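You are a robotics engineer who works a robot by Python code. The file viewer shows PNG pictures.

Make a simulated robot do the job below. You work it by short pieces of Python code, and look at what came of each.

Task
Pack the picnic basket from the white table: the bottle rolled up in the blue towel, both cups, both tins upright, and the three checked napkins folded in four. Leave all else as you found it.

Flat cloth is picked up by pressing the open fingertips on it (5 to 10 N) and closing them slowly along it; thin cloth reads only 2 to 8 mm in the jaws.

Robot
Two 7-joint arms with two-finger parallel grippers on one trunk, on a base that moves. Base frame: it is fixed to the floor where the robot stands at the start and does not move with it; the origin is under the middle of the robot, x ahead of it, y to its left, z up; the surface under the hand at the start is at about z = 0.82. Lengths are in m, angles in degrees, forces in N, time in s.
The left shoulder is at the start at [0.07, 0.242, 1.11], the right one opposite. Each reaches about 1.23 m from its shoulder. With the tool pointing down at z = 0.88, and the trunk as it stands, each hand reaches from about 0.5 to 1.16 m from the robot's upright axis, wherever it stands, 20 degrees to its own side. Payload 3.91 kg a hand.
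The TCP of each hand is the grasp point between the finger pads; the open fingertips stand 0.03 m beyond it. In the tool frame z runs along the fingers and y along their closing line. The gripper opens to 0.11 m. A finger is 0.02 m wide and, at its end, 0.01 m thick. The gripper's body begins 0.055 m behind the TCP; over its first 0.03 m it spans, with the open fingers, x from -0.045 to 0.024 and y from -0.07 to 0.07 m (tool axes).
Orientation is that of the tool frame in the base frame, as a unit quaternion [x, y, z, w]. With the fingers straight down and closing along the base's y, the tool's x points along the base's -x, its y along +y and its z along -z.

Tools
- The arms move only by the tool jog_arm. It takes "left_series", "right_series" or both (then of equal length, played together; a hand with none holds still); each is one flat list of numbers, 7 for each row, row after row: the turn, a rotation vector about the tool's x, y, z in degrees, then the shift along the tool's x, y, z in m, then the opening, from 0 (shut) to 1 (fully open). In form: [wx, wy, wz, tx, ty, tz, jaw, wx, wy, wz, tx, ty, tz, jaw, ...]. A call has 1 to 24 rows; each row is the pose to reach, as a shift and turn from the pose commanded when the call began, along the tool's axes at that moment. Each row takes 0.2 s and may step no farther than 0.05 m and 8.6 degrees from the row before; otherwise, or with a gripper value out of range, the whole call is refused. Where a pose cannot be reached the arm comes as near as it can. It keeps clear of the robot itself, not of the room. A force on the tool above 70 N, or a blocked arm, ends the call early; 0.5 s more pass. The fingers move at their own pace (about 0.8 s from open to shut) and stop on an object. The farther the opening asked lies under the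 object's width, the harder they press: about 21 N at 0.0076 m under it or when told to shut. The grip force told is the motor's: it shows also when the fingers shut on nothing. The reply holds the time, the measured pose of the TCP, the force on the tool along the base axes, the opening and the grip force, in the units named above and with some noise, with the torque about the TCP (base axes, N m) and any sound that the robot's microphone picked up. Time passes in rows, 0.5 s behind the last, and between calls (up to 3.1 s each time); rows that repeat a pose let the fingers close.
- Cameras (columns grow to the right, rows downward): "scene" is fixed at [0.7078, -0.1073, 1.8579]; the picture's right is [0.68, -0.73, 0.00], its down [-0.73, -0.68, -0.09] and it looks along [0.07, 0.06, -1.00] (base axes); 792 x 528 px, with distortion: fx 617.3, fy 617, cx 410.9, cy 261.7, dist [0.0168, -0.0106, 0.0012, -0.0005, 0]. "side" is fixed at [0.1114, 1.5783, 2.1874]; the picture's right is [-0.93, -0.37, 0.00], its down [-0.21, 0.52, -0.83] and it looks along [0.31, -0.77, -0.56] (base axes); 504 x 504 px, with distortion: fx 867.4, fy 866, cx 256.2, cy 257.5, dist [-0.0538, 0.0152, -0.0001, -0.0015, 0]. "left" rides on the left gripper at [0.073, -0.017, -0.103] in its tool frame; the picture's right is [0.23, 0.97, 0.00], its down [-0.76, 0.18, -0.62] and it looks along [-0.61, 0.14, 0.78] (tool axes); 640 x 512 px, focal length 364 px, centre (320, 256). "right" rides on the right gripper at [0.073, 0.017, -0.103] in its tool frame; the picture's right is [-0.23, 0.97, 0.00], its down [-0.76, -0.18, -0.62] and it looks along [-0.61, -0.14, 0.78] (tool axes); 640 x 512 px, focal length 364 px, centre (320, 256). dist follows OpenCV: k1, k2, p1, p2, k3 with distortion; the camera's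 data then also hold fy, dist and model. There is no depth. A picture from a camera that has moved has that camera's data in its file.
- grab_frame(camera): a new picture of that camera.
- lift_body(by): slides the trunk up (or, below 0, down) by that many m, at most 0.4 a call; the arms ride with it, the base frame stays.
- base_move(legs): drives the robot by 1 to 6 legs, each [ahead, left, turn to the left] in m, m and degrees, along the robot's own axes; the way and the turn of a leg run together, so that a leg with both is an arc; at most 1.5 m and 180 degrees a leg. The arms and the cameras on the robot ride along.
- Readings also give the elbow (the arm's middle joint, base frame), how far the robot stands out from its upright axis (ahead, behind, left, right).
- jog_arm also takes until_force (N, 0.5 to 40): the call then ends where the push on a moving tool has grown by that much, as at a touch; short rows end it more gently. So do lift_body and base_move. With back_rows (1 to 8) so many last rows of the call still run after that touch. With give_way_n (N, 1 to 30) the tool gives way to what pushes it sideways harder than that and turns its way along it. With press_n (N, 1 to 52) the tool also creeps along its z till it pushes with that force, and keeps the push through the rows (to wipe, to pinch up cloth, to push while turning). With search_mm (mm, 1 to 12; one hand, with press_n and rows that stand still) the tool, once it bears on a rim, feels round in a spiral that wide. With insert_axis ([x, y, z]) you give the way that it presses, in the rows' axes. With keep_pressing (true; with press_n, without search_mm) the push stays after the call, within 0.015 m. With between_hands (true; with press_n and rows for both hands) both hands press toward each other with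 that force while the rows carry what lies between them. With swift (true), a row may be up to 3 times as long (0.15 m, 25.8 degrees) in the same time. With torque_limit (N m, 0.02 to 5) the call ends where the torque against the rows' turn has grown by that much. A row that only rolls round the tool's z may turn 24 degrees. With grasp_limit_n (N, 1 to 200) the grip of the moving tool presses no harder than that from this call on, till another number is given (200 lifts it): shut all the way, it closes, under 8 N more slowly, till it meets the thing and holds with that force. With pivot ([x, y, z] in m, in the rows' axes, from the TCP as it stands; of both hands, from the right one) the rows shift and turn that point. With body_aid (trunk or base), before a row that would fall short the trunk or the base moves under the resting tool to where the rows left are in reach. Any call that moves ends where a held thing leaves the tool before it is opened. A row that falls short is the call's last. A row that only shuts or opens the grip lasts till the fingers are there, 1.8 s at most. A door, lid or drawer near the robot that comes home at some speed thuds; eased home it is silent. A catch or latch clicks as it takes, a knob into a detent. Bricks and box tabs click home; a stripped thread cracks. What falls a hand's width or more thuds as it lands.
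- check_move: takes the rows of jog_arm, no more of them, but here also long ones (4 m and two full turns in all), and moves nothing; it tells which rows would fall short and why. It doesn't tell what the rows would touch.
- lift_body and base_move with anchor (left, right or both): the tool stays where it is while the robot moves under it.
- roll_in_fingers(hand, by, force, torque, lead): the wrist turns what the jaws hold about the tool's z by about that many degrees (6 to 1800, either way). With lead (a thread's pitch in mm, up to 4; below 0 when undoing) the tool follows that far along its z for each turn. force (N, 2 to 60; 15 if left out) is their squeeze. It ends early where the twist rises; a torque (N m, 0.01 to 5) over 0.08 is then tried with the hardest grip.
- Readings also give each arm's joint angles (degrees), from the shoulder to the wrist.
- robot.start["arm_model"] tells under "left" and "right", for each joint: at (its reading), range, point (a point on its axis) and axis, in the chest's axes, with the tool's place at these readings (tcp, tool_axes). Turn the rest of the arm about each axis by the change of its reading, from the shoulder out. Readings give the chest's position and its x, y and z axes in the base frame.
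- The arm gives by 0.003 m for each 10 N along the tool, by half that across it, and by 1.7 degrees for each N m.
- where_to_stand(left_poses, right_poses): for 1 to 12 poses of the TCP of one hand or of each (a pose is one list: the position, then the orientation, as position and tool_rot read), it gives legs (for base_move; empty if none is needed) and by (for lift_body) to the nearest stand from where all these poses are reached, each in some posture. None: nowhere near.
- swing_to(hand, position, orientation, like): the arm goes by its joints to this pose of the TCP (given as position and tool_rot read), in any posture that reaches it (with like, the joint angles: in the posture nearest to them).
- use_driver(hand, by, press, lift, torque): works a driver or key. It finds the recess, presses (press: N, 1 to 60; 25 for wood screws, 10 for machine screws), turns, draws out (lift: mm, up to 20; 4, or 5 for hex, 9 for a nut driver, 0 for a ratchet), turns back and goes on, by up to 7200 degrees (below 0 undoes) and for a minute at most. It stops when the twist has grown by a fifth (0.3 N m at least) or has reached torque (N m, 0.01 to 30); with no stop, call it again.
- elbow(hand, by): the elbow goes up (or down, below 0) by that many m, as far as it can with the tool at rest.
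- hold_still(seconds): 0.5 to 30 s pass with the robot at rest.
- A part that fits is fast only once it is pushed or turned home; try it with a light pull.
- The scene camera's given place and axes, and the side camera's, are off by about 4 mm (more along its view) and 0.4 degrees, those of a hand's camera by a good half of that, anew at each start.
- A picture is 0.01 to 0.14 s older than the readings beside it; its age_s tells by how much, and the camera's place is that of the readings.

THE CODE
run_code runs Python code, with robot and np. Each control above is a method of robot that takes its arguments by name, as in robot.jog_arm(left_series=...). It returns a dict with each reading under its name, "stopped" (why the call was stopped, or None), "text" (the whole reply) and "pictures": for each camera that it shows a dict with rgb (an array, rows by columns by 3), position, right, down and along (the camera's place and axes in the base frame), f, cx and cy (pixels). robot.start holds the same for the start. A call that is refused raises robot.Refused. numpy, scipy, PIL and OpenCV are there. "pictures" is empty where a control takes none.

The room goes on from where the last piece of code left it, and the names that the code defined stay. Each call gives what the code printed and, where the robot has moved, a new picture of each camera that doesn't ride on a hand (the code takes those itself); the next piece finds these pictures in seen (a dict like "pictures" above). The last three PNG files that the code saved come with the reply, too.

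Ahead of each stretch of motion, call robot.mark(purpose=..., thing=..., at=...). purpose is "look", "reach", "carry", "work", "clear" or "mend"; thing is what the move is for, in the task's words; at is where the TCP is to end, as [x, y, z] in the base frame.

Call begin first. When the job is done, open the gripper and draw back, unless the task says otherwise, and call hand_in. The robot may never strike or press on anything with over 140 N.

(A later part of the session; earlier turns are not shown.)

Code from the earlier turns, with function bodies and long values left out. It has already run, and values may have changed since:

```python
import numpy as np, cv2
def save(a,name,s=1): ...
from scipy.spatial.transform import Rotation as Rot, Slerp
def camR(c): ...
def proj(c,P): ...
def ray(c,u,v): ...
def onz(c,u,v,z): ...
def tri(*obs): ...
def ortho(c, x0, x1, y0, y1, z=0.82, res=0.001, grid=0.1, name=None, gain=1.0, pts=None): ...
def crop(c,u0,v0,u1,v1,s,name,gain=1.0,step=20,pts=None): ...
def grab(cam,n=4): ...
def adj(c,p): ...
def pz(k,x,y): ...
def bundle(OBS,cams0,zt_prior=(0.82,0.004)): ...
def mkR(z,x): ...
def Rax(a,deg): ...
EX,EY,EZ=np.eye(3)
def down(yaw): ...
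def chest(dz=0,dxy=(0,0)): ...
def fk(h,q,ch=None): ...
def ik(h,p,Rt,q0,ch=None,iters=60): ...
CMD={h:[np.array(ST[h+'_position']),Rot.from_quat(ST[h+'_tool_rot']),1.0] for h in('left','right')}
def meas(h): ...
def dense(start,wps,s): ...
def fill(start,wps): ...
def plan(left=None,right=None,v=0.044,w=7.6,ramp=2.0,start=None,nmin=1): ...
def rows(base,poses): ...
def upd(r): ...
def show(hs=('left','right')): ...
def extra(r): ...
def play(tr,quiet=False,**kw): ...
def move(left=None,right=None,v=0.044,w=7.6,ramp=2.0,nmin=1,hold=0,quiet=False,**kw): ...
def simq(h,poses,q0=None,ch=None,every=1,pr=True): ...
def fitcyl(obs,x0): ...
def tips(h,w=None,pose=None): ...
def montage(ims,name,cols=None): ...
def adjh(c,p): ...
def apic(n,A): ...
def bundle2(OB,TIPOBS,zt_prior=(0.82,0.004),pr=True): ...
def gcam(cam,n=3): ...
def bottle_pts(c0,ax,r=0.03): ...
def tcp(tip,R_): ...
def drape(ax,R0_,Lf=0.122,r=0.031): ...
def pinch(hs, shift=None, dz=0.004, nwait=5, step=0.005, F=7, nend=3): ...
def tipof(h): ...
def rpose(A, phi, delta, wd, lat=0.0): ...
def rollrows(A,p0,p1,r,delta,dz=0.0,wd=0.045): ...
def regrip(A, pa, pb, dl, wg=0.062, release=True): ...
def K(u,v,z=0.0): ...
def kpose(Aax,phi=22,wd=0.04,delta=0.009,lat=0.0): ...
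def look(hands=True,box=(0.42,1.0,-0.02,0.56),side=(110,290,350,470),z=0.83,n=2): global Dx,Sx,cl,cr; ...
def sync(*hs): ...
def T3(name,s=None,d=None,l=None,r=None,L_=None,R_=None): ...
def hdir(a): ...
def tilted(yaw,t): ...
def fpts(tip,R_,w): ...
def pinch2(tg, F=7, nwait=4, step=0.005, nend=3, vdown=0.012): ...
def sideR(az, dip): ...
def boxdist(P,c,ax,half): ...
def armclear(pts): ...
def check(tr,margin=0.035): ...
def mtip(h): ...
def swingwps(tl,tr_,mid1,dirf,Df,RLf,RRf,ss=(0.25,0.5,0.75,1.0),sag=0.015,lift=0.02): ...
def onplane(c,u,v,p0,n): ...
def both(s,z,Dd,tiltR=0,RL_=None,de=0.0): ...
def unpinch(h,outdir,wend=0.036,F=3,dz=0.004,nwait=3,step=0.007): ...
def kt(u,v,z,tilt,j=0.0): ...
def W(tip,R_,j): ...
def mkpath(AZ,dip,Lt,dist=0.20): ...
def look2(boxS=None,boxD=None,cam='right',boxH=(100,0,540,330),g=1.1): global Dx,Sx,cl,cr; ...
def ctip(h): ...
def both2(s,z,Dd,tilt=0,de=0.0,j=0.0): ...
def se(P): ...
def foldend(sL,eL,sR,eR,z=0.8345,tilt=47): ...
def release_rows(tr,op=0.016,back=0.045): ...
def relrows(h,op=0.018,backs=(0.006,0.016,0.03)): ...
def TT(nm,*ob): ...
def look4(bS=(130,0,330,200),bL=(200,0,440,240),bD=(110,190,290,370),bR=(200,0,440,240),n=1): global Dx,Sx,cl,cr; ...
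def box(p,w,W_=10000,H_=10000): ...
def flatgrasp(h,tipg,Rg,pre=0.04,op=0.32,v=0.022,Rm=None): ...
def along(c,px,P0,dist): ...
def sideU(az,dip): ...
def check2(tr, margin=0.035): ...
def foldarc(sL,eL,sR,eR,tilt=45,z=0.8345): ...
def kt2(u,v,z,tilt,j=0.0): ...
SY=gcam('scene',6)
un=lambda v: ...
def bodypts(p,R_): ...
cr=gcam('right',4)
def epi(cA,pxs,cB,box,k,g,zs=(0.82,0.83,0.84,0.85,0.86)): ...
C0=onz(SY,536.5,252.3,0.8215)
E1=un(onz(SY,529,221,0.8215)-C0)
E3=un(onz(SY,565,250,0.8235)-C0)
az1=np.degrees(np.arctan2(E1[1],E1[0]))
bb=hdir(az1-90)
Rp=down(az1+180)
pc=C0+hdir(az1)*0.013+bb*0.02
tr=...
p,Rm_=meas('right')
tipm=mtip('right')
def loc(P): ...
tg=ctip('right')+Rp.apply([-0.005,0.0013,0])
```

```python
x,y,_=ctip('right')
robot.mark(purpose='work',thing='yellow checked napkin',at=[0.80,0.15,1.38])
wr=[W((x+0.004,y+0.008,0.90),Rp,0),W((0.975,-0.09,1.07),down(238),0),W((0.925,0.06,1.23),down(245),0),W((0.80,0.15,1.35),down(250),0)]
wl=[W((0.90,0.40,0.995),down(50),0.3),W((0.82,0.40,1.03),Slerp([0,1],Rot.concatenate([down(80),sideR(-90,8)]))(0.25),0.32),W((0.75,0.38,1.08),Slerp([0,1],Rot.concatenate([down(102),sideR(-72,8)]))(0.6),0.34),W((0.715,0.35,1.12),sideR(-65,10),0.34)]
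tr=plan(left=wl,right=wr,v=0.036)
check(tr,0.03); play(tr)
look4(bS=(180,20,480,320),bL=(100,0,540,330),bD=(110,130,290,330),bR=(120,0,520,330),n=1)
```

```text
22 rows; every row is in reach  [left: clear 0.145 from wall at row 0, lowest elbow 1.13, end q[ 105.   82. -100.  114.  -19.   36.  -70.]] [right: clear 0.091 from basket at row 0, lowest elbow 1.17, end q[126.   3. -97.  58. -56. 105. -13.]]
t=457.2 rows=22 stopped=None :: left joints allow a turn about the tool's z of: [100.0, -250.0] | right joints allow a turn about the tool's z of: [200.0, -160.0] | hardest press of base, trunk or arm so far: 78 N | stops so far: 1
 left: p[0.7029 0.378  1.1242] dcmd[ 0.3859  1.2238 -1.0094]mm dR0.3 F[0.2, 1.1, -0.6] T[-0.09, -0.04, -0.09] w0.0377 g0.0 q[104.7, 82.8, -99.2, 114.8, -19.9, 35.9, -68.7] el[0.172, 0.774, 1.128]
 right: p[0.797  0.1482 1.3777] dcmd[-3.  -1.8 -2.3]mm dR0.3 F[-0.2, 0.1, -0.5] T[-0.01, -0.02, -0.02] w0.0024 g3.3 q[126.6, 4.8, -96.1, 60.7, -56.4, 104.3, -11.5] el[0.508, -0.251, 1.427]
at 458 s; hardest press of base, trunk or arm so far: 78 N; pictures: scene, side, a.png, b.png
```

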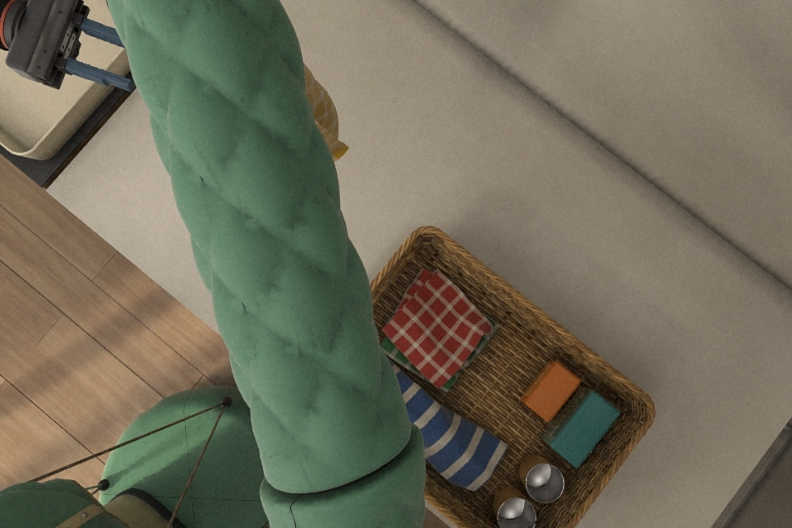

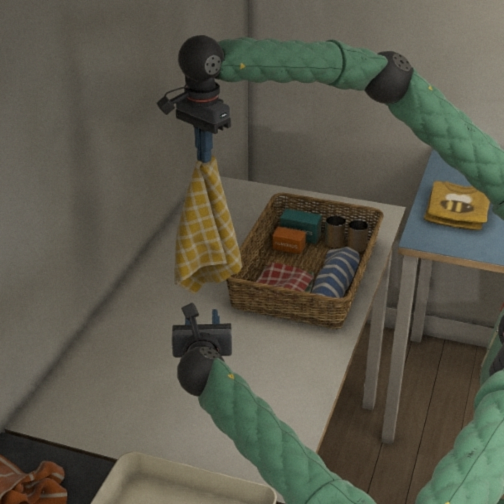

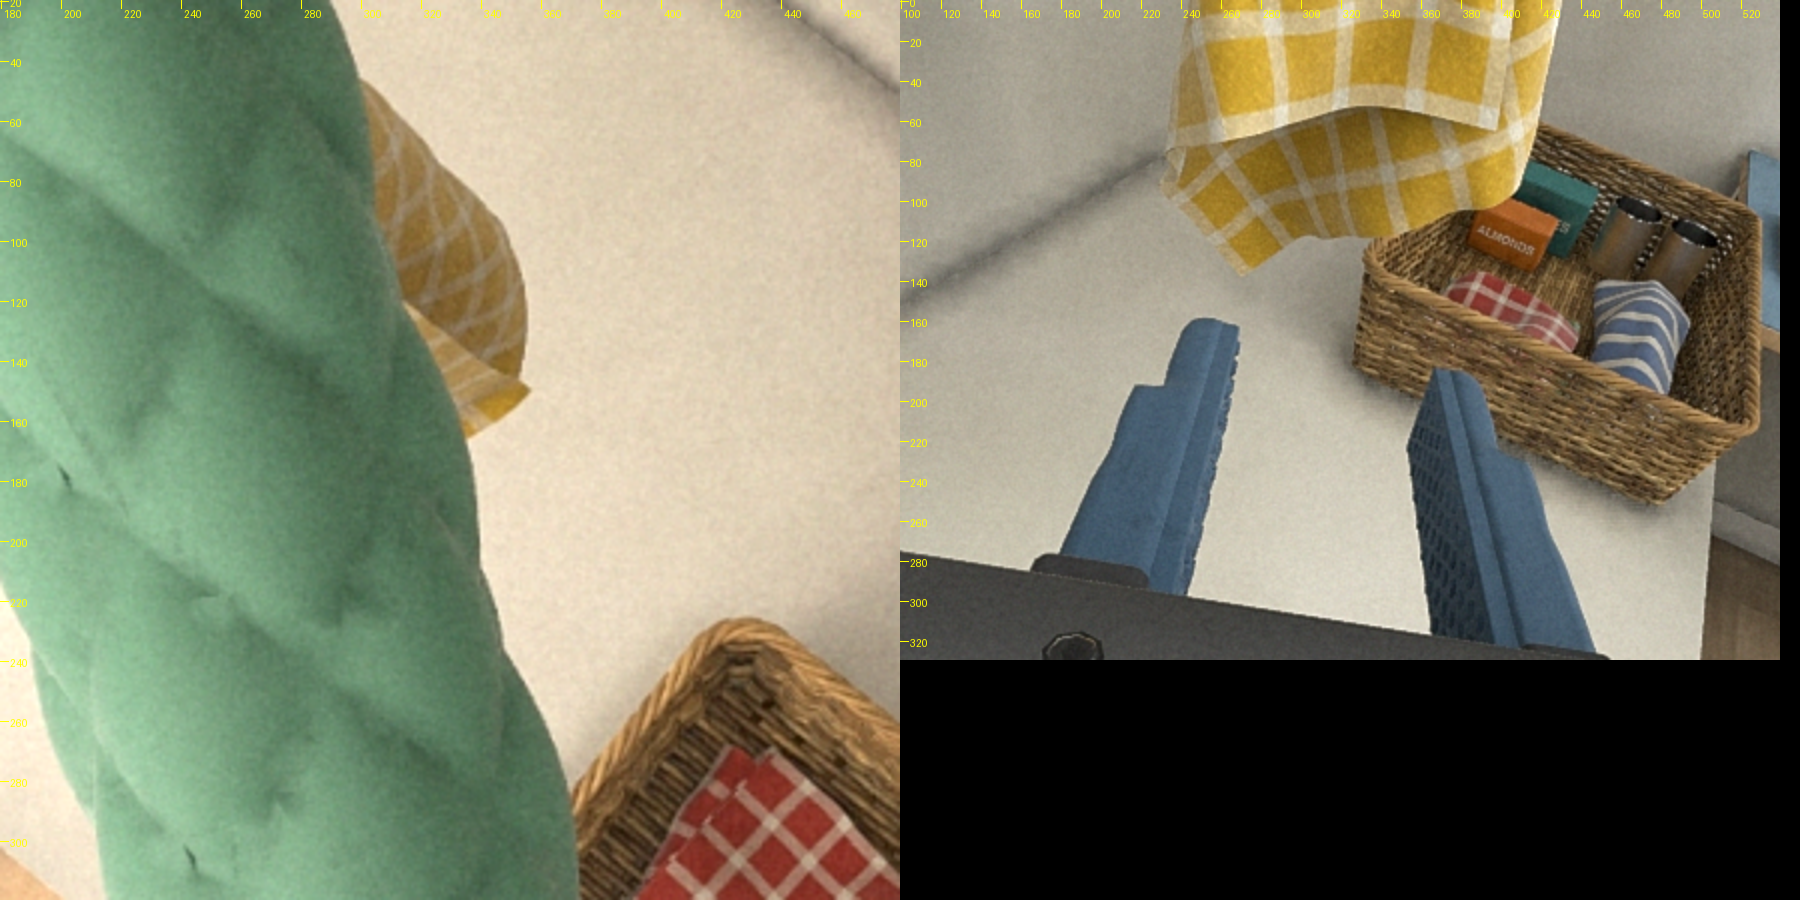

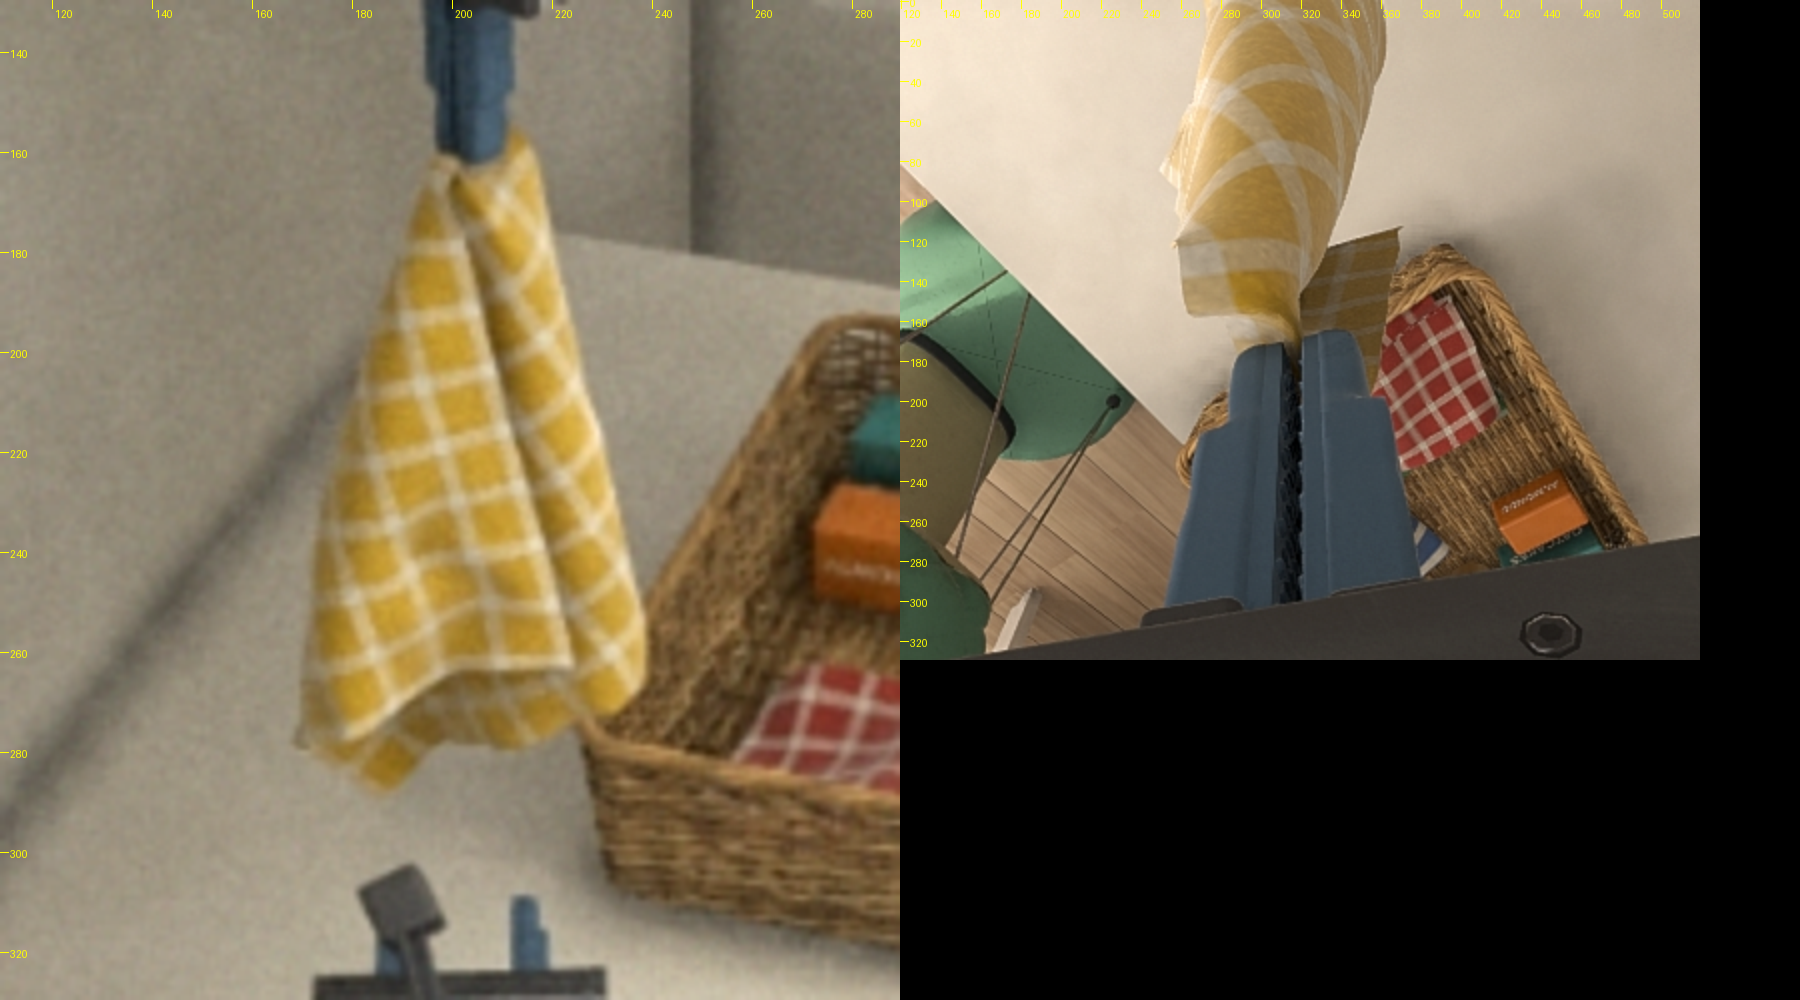

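```python
cl=gcam('left',1); Dx=gcam('side',1); cr=gcam('right',1)
montage([crop(cl,280,0,440,100,6,None,1.3,step=10),crop(Dx,180,225,245,280,14,None,1.5,step=5)],'a.png')
crop(cr,230,30,330,180,6,None,1.1,step=10).save('b.png')
```

```text
at 462 s; hardest press of base, trunk or arm so far: 78 N; pictures: a.png, b.png
```

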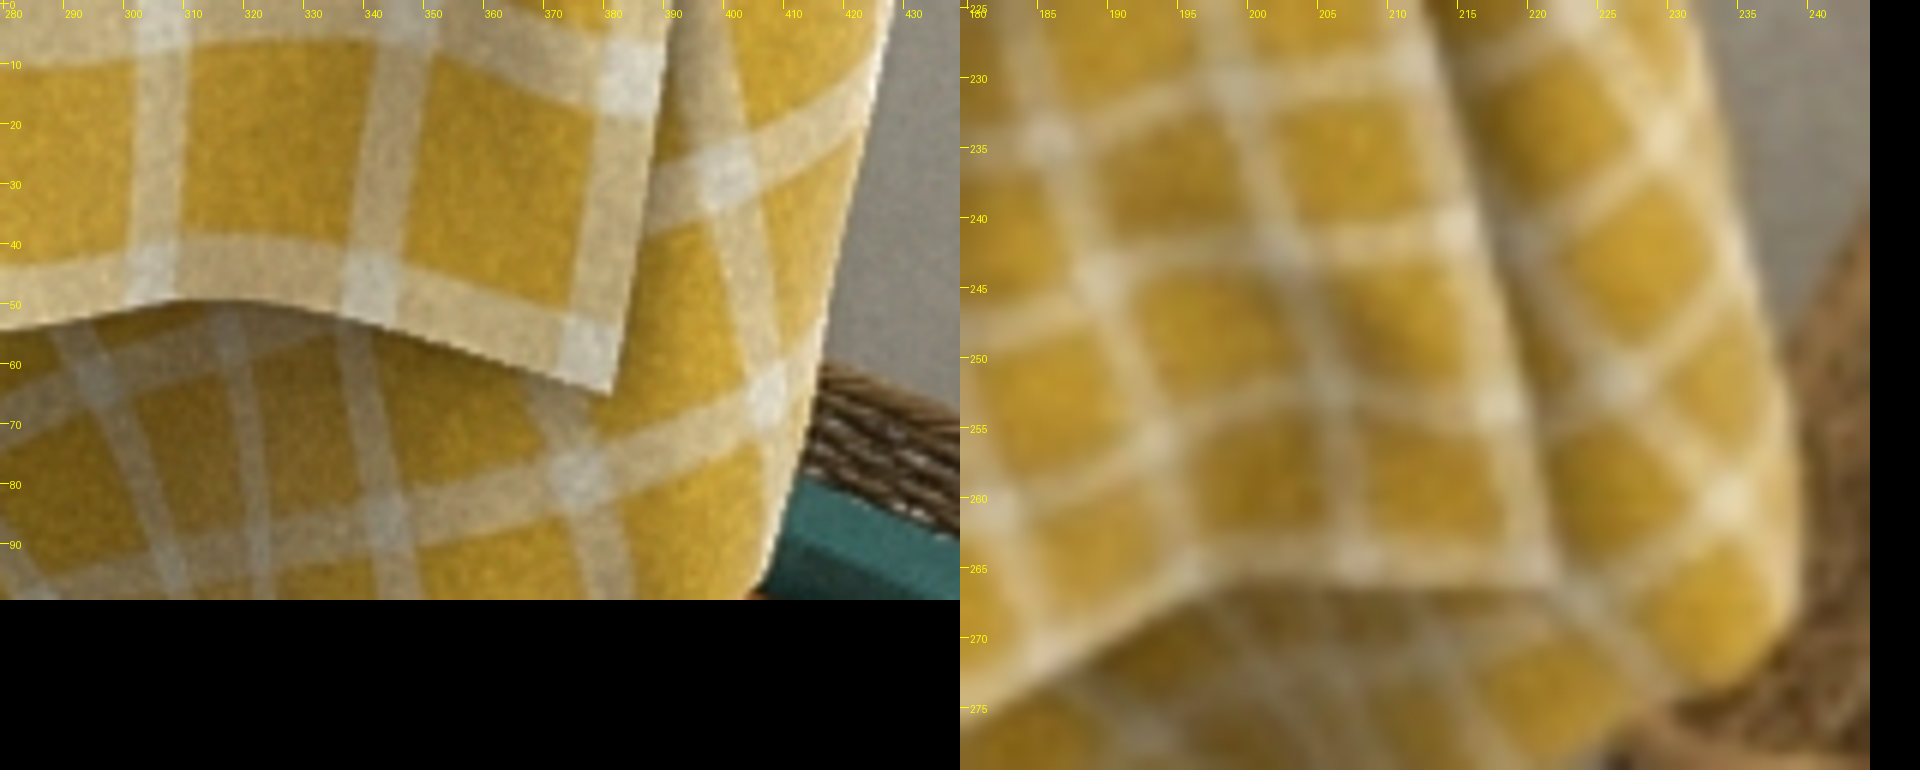

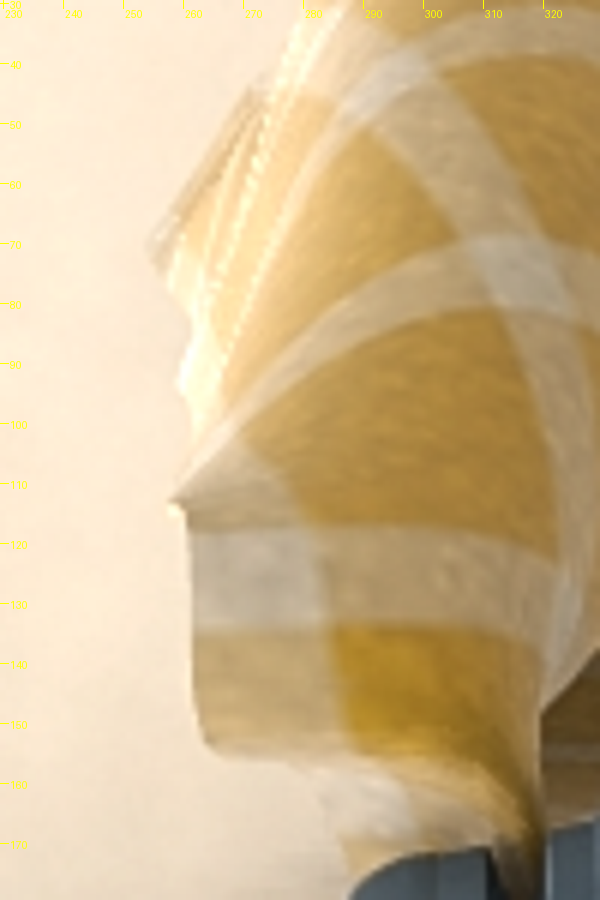

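```python
P0=T3('corner',l=(381,65),d=(222.3,266.5),r=(254,72))
T3('corner l+r',l=(381,65),r=(254,72))
Pa=T3('1 cell',l=(340,53.5),d=(208,266.5))
Pb=T3('2 cell',l=(303,50),d=(196.5,267))
Pu=T3('up1',l=(388,14),d=(219.5,253.5))
for nm,px,n in (('b1',(344.5,54.5),1),('b2',(308,49.5),2)):
    print(nm,[(q-P0).round(4) for q in along(cl,px,P0,0.0293*n)])
print('u',[(q-P0).round(4) for q in along(cl,(387,19),P0,0.0293)])
print(mtip('right'),P0-mtip('right'),np.linalg.norm(P0-mtip('right')))
```

```text
corner [0.7451 0.1805 1.1157] [[0.8, -0.5], [1.3, 0.6], [1.1, -3.2]]
corner l+r [0.7446 0.1796 1.1161] [[2.6, 0.0], [1.1, -1.9]]
1 cell [0.774 0.196 1.117] [[-0.1, -0.1], [0.3, 0.2]]
2 cell [0.8018 0.1974 1.1092] [[-0.5, -0.1], [1.3, 0.5]]
up1 [0.7525 0.1817 1.1473] [[-0.1, -0.1], [0.3, 0.2]]
b1 [array([0.0273, 0.0107, 0.0002]), array([ 0.0281,  0.0084, -0.0006])]
b2 [array([0.0443, 0.0382, 0.0036]), array([ 0.0574,  0.0092, -0.0077])]
u [array([ 0.0079, -0.0014,  0.0282]), array([ 0.0095, -0.0077,  0.0266])]
[0.7969 0.1483 1.3477] [-0.0518  0.0322 -0.232 ] 0.23990896067250603
at 462 s; hardest press of base, trunk or arm so far: 78 N; pictures: none, as the robot has not moved
```

```python
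nrm=hdir(18+90)
for a_,b_ in (((406,66),(234,260)),((398,29),(226.5,252)),((376,80),(223.5,268))):
    Q=T3('back',l=a_,d=b_); print('   along',((Q-P0)@hdir(18)).round(3),'normal',((Q-P0)@nrm).round(3))
robot.mark(purpose='reach',thing='yellow checked napkin',at=[0.80,0.215,1.13])
tR=ctip('right')
tr=plan(left=[W((0.74,0.31,1.125),sideR(-58,9),0.32),W((0.762,0.268,1.128),sideR(-52,8),0.30)],right=[W(tR,down(216),0),W(tR,down(182),0)],v=0.03,w=6,ramp=3)
check(tr,0.03); play(tr)
look4(bS=(200,20,400,220),bL=(180,0,460,260),bD=(130,140,270,330),bR=(170,0,470,260),n=1)
```

```text
back [0.7352 0.1431 1.1098] [[0.1, 0.1], [-0.2, -0.3]]
   along -0.021 normal -0.033
back [0.749  0.1527 1.1339] [[-0.1, -0.1], [0.3, 0.3]]
   along -0.005 normal -0.028
back [0.7503 0.166  1.0992] [[0.3, 0.1], [-0.5, -0.7]]
   along 0.0 normal -0.015
15 rows; every row is in reach  [left: clear 0.152 from tray at row 0, lowest elbow 1.13, end q[ 113.   74. -110.  119.  -35.   11.  -49.]] [right: clear 0.159 from table at row 0, lowest elbow 1.42, end q[ 131.    3. -107.   58.  -48.  101.   51.]]
t=466.3 rows=15 stopped=None :: left joints allow a turn about the tool's z of: [150.0, -290.0] | right joints allow a turn about the tool's z of: [140.0, -230.0] | hardest press of base, trunk or arm so far: 78 N | stops so far: 1
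 left: p[0.7431 0.2929 1.1312] dcmd[-0.6099  1.4897 -0.9752]mm dR0.2 F[0.2, 1.1, -0.7] T[-0.08, -0.06, -0.12] w0.0348 g0.0 q[115.3, 75.0, -111.7, 120.2, -35.0, 10.9, -49.4] el[0.232, 0.756, 1.168]
 right: p[0.7969 0.1482 1.3782] dcmd[-3.1 -1.8 -1.8]mm dR0.4 F[-0.3, -0.1, -0.5] T[0.01, -0.03, 0.0] w0.0024 g4.3 q[132.3, 3.5, -107.0, 60.6, -47.2, 99.4, 52.1] el[0.478, -0.24, 1.464]
at 467 s; hardest press of base, trunk or arm so far: 78 N; pictures: scene, side, a.png, b.png
```

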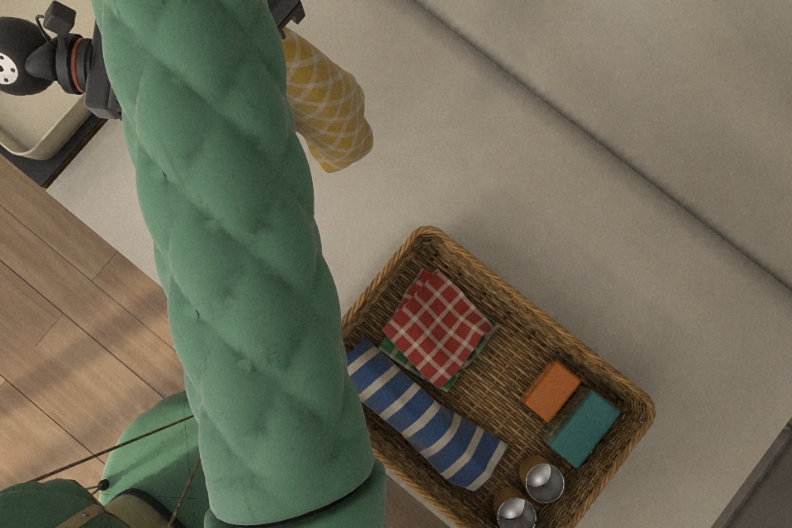

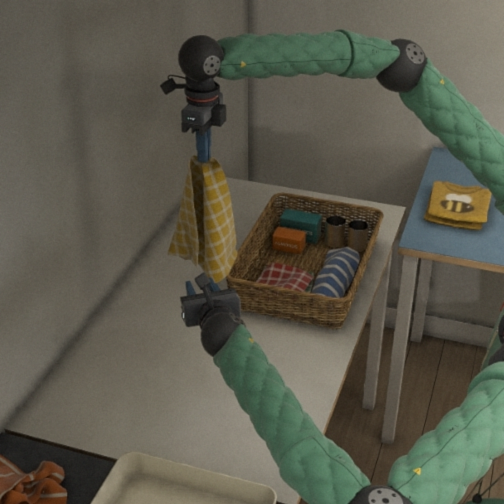

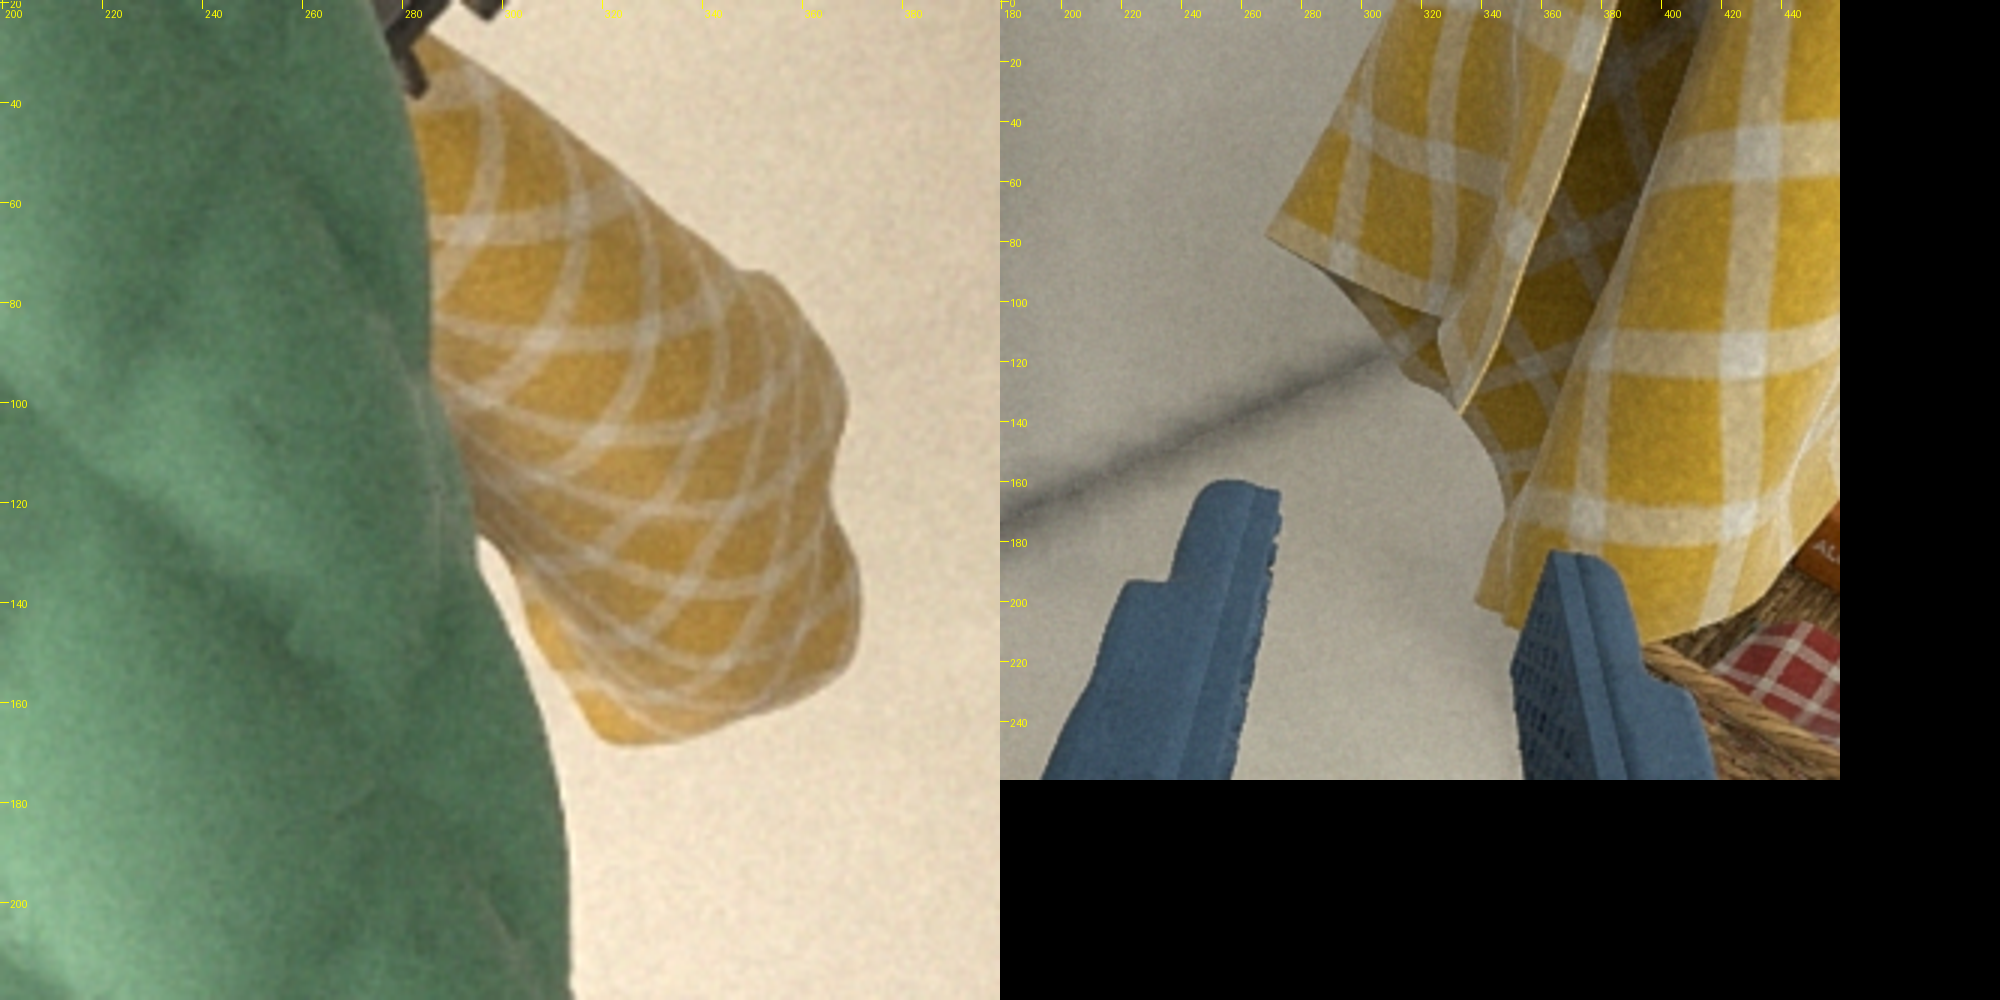

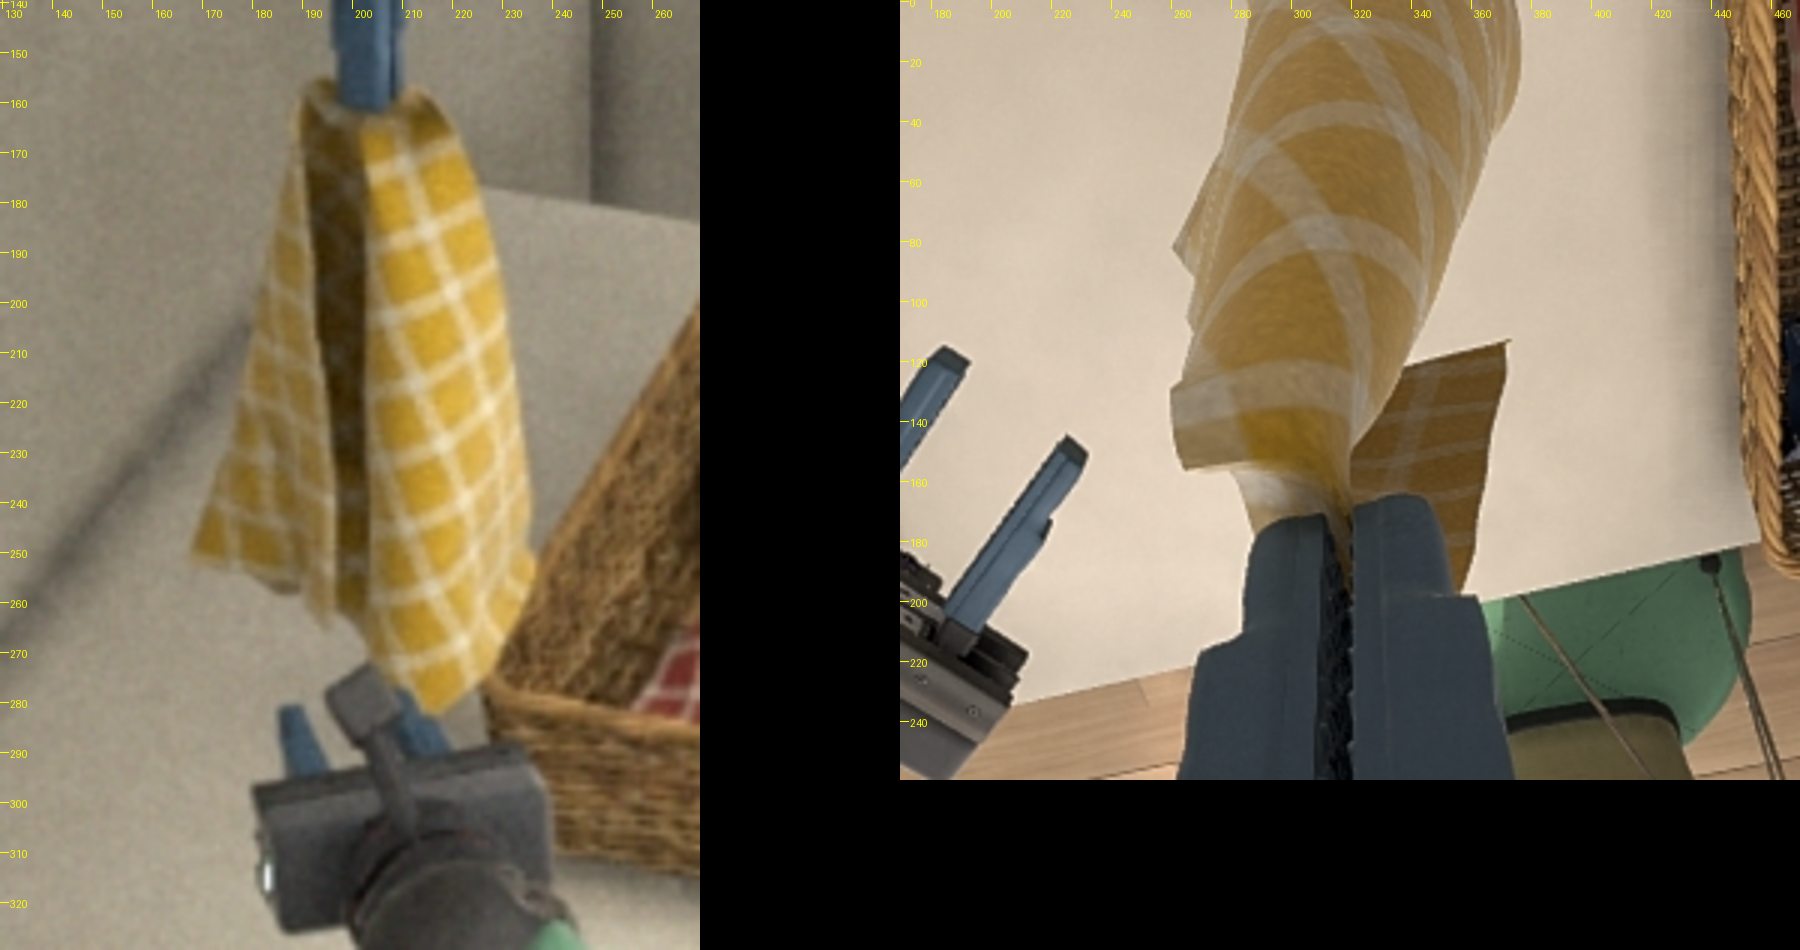

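```python
ims=[]
for i in range(4):
    r=robot.hold_still(seconds=1.0); upd(r)
    cl=gcam('left',1); ims.append(crop(cl,270,20,430,220,3,None,1.3,step=20))
Dx=gcam('side',1); cr=gcam('right',1)
montage(ims,'a.png')
montage([crop(cl,290,20,410,170,6,None,1.3,step=10),crop(Dx,170,215,230,285,10,None,1.6,step=5),crop(cr,235,40,295,130,8,None,1.1,step=10)],'b.png')
```

```text
at 472 s; hardest press of base, trunk or arm so far: 78 N; pictures: scene, side, a.png
```

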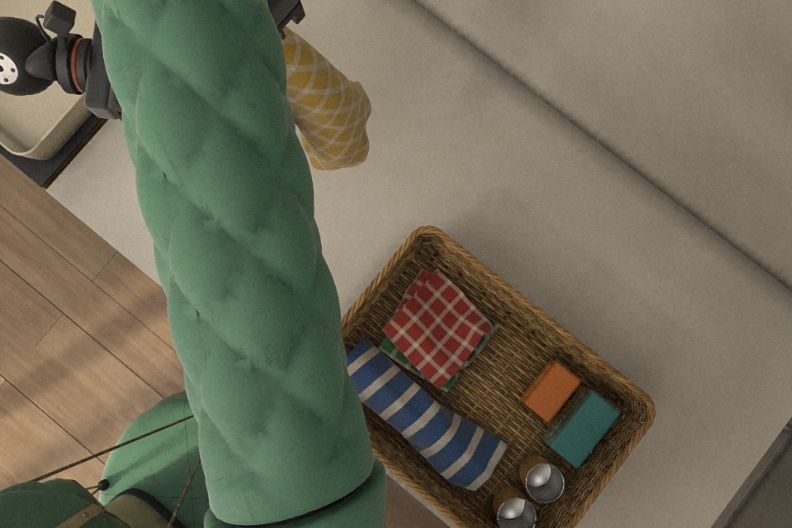

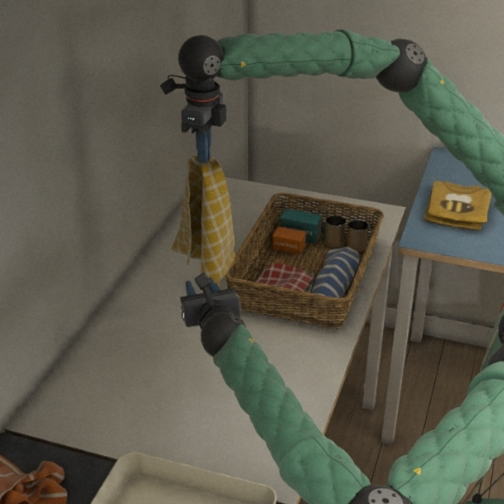

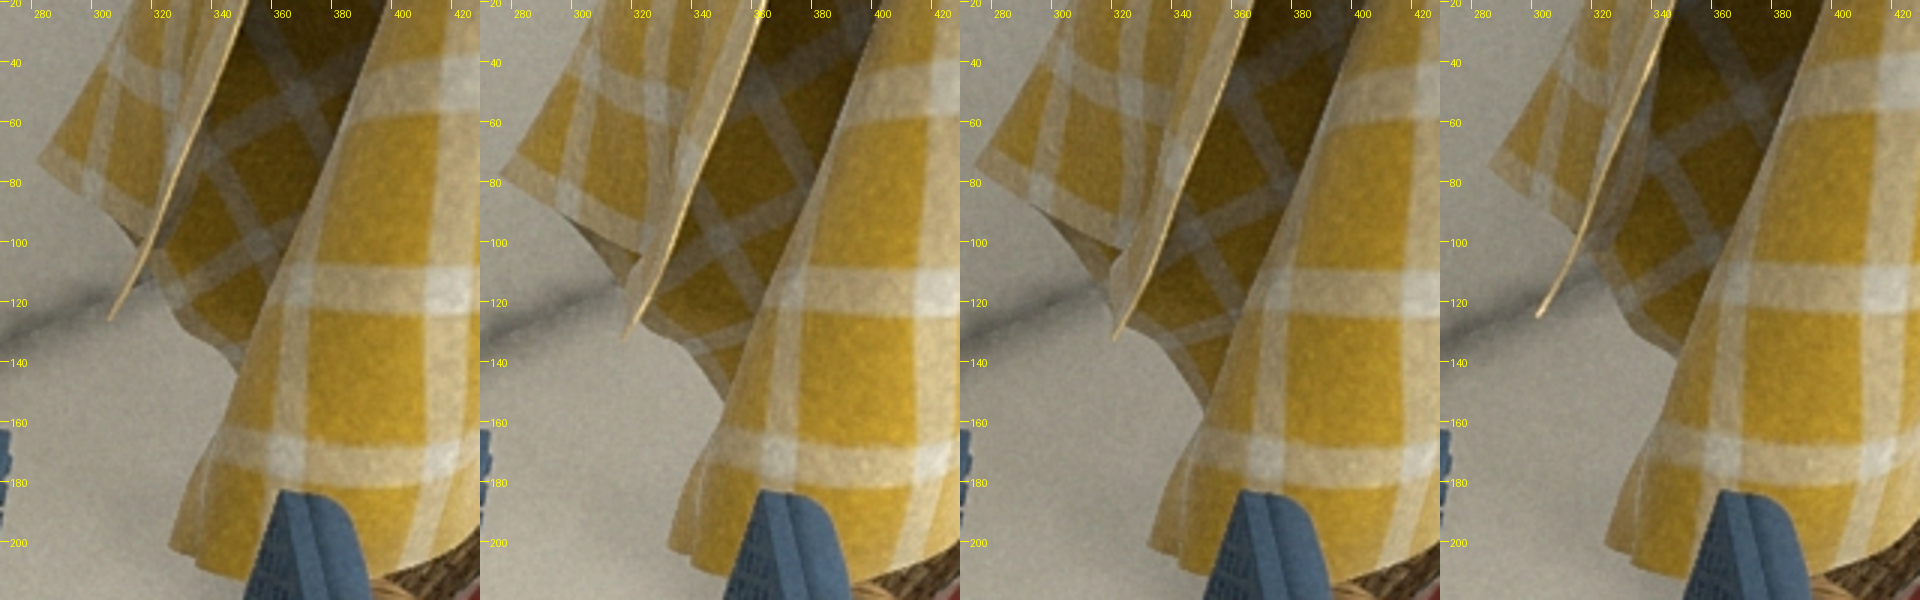

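```python
cl=gcam('left',1); Dx=gcam('side',1); cr=gcam('right',1)
montage([crop(cl,280,20,400,170,5,None,1.3,step=10),crop(Dx,170,215,230,285,10,None,1.6,step=5),crop(cr,235,40,295,130,8,None,1.1,step=10)],'c.png')
```

```text
at 472 s; hardest press of base, trunk or arm so far: 78 N; pictures: c.png
```

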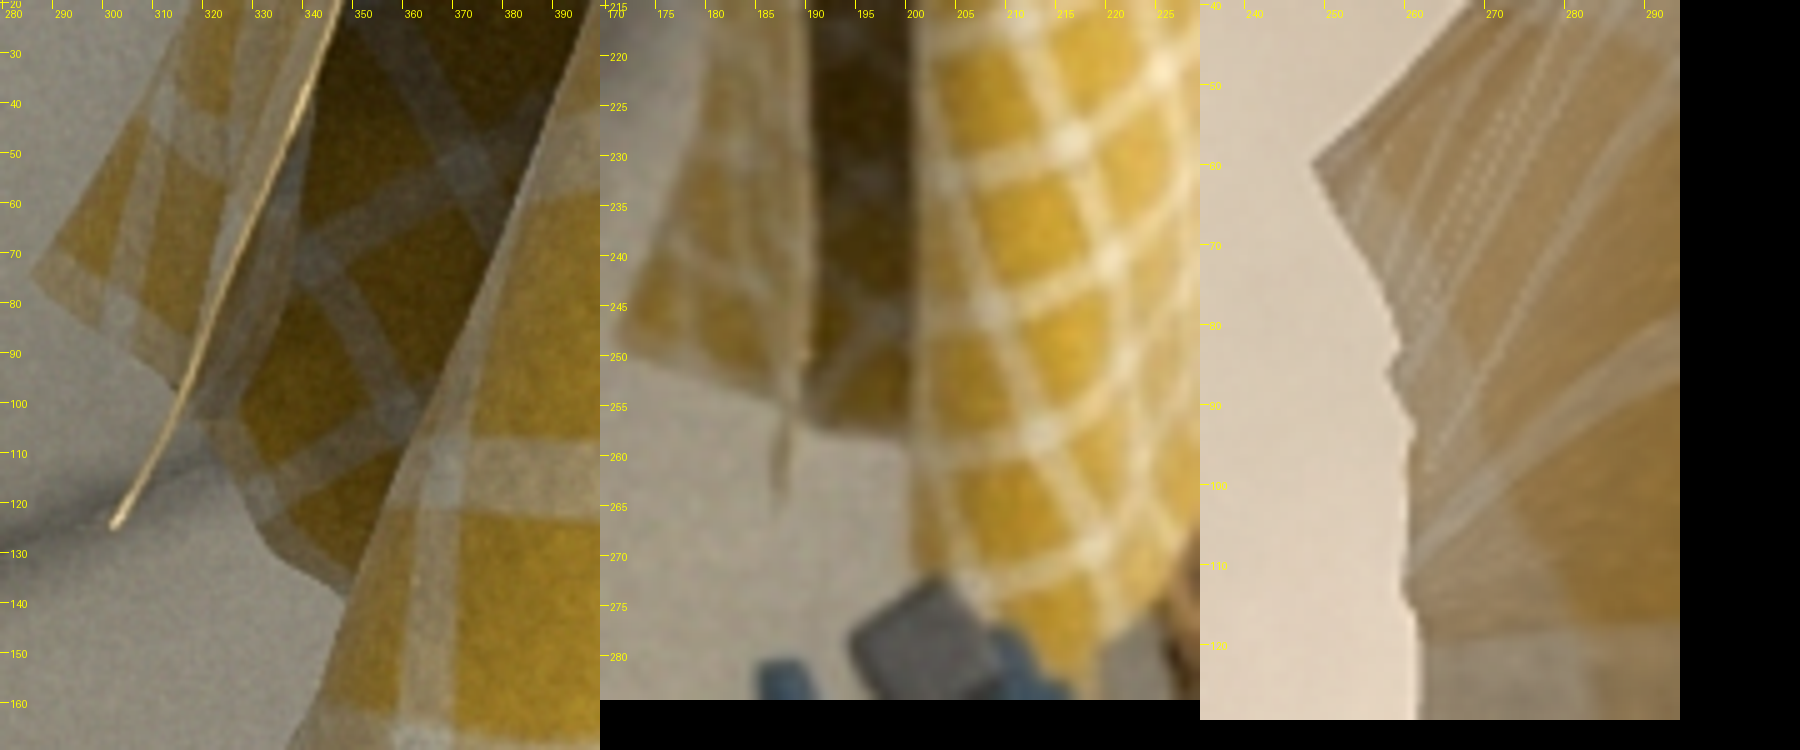

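```python
P0=T3('corner',l=(302,125.5),d=(187.3,266),r=(248.3,60))
d0=np.linalg.norm(P0-np.array(cl['position']))
def atd(px,d): v=ray(cl,*px); return np.array(cl['position'])+v/np.linalg.norm(v)*d
for px in ((302,125.5),(312,129),(321,133),(333,138)): print(px,atd(px,d0).round(4))
ax_=mtip('right'); 
for a in(0,5,10,15): 
    Q=ax_+Rax(EZ,a).apply(P0-ax_); print(a,Q.round(4),np.round(proj(cl,Q),1))
print('flap az from left cam ray',np.degrees(np.arctan2(*(P0-np.array(cl['position']))[[1,0]])))
print('up',[(q-P0).round(4) for q in along(cl,(323,78),P0,0.0293)])
```

```text
corner [0.8153 0.2121 1.1164] [[0.0, 0.5], [1.4, -1.7], [-0.3, -0.5]]
(302, 125.5) [0.8155 0.2128 1.1154]
(312, 129) [0.8104 0.2095 1.115 ]
(321, 133) [0.8055 0.2067 1.1142]
(333, 138) [0.7989 0.2031 1.1135]
0 [0.8153 0.2121 1.1164] [303.4 123.8]
5 [0.8097 0.2134 1.1164] [309.1 129. ]
10 [0.804  0.2143 1.1164] [315.6 134.2]
15 [0.7982 0.2147 1.1164] [322.9 139.3]
flap az from left cam ray -54.20311694255695
up [array([-0.0059, -0.0006,  0.0287]), array([ 0.0074, -0.0201,  0.0199])]
at 472 s; hardest press of base, trunk or arm so far: 78 N; pictures: none, as the robot has not moved
```

```python
Rg=sideR(-49,8); Pm=np.array([0.809,0.2105,1.1155])
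tipg=Pm+Rg.apply([0.012,-0.002,0.027])
robot.mark(purpose='reach',thing='yellow checked napkin',at=list(tcp(tipg,Rg)))
tr=flatgrasp('left',tipg,Rg,pre=0.045,op=0.26,v=0.022)
check(tr,0.03); play(tr)
look4(bS=(200,20,400,220),bL=(200,40,440,280),bD=(130,140,270,330),bR=(170,0,410,240),n=1)
```

```text
10 rows; every row is in reach  [left: clear 0.156 from table at row 0, lowest elbow 1.17, end q[ 117.   61. -118.  114.  -36.   -1.  -44.]]
t=474.8 rows=10 stopped=None :: left joints allow a turn about the tool's z of: [250.0, -360.0] | hardest press of base, trunk or arm so far: 78 N | stops so far: 1
 left: p[0.81   0.2129 1.1273] dcmd[-0.266   1.496  -1.6759]mm dR0.5 F[0.4, 1.0, -0.9] T[-0.1, -0.07, -0.14] w0.0 g16.5 q[119.0, 61.8, -119.1, 115.6, -36.0, -0.8, -44.2] el[0.327, 0.704, 1.229]
at 476 s; hardest press of base, trunk or arm so far: 78 N; pictures: scene, side, a.png, b.png
```

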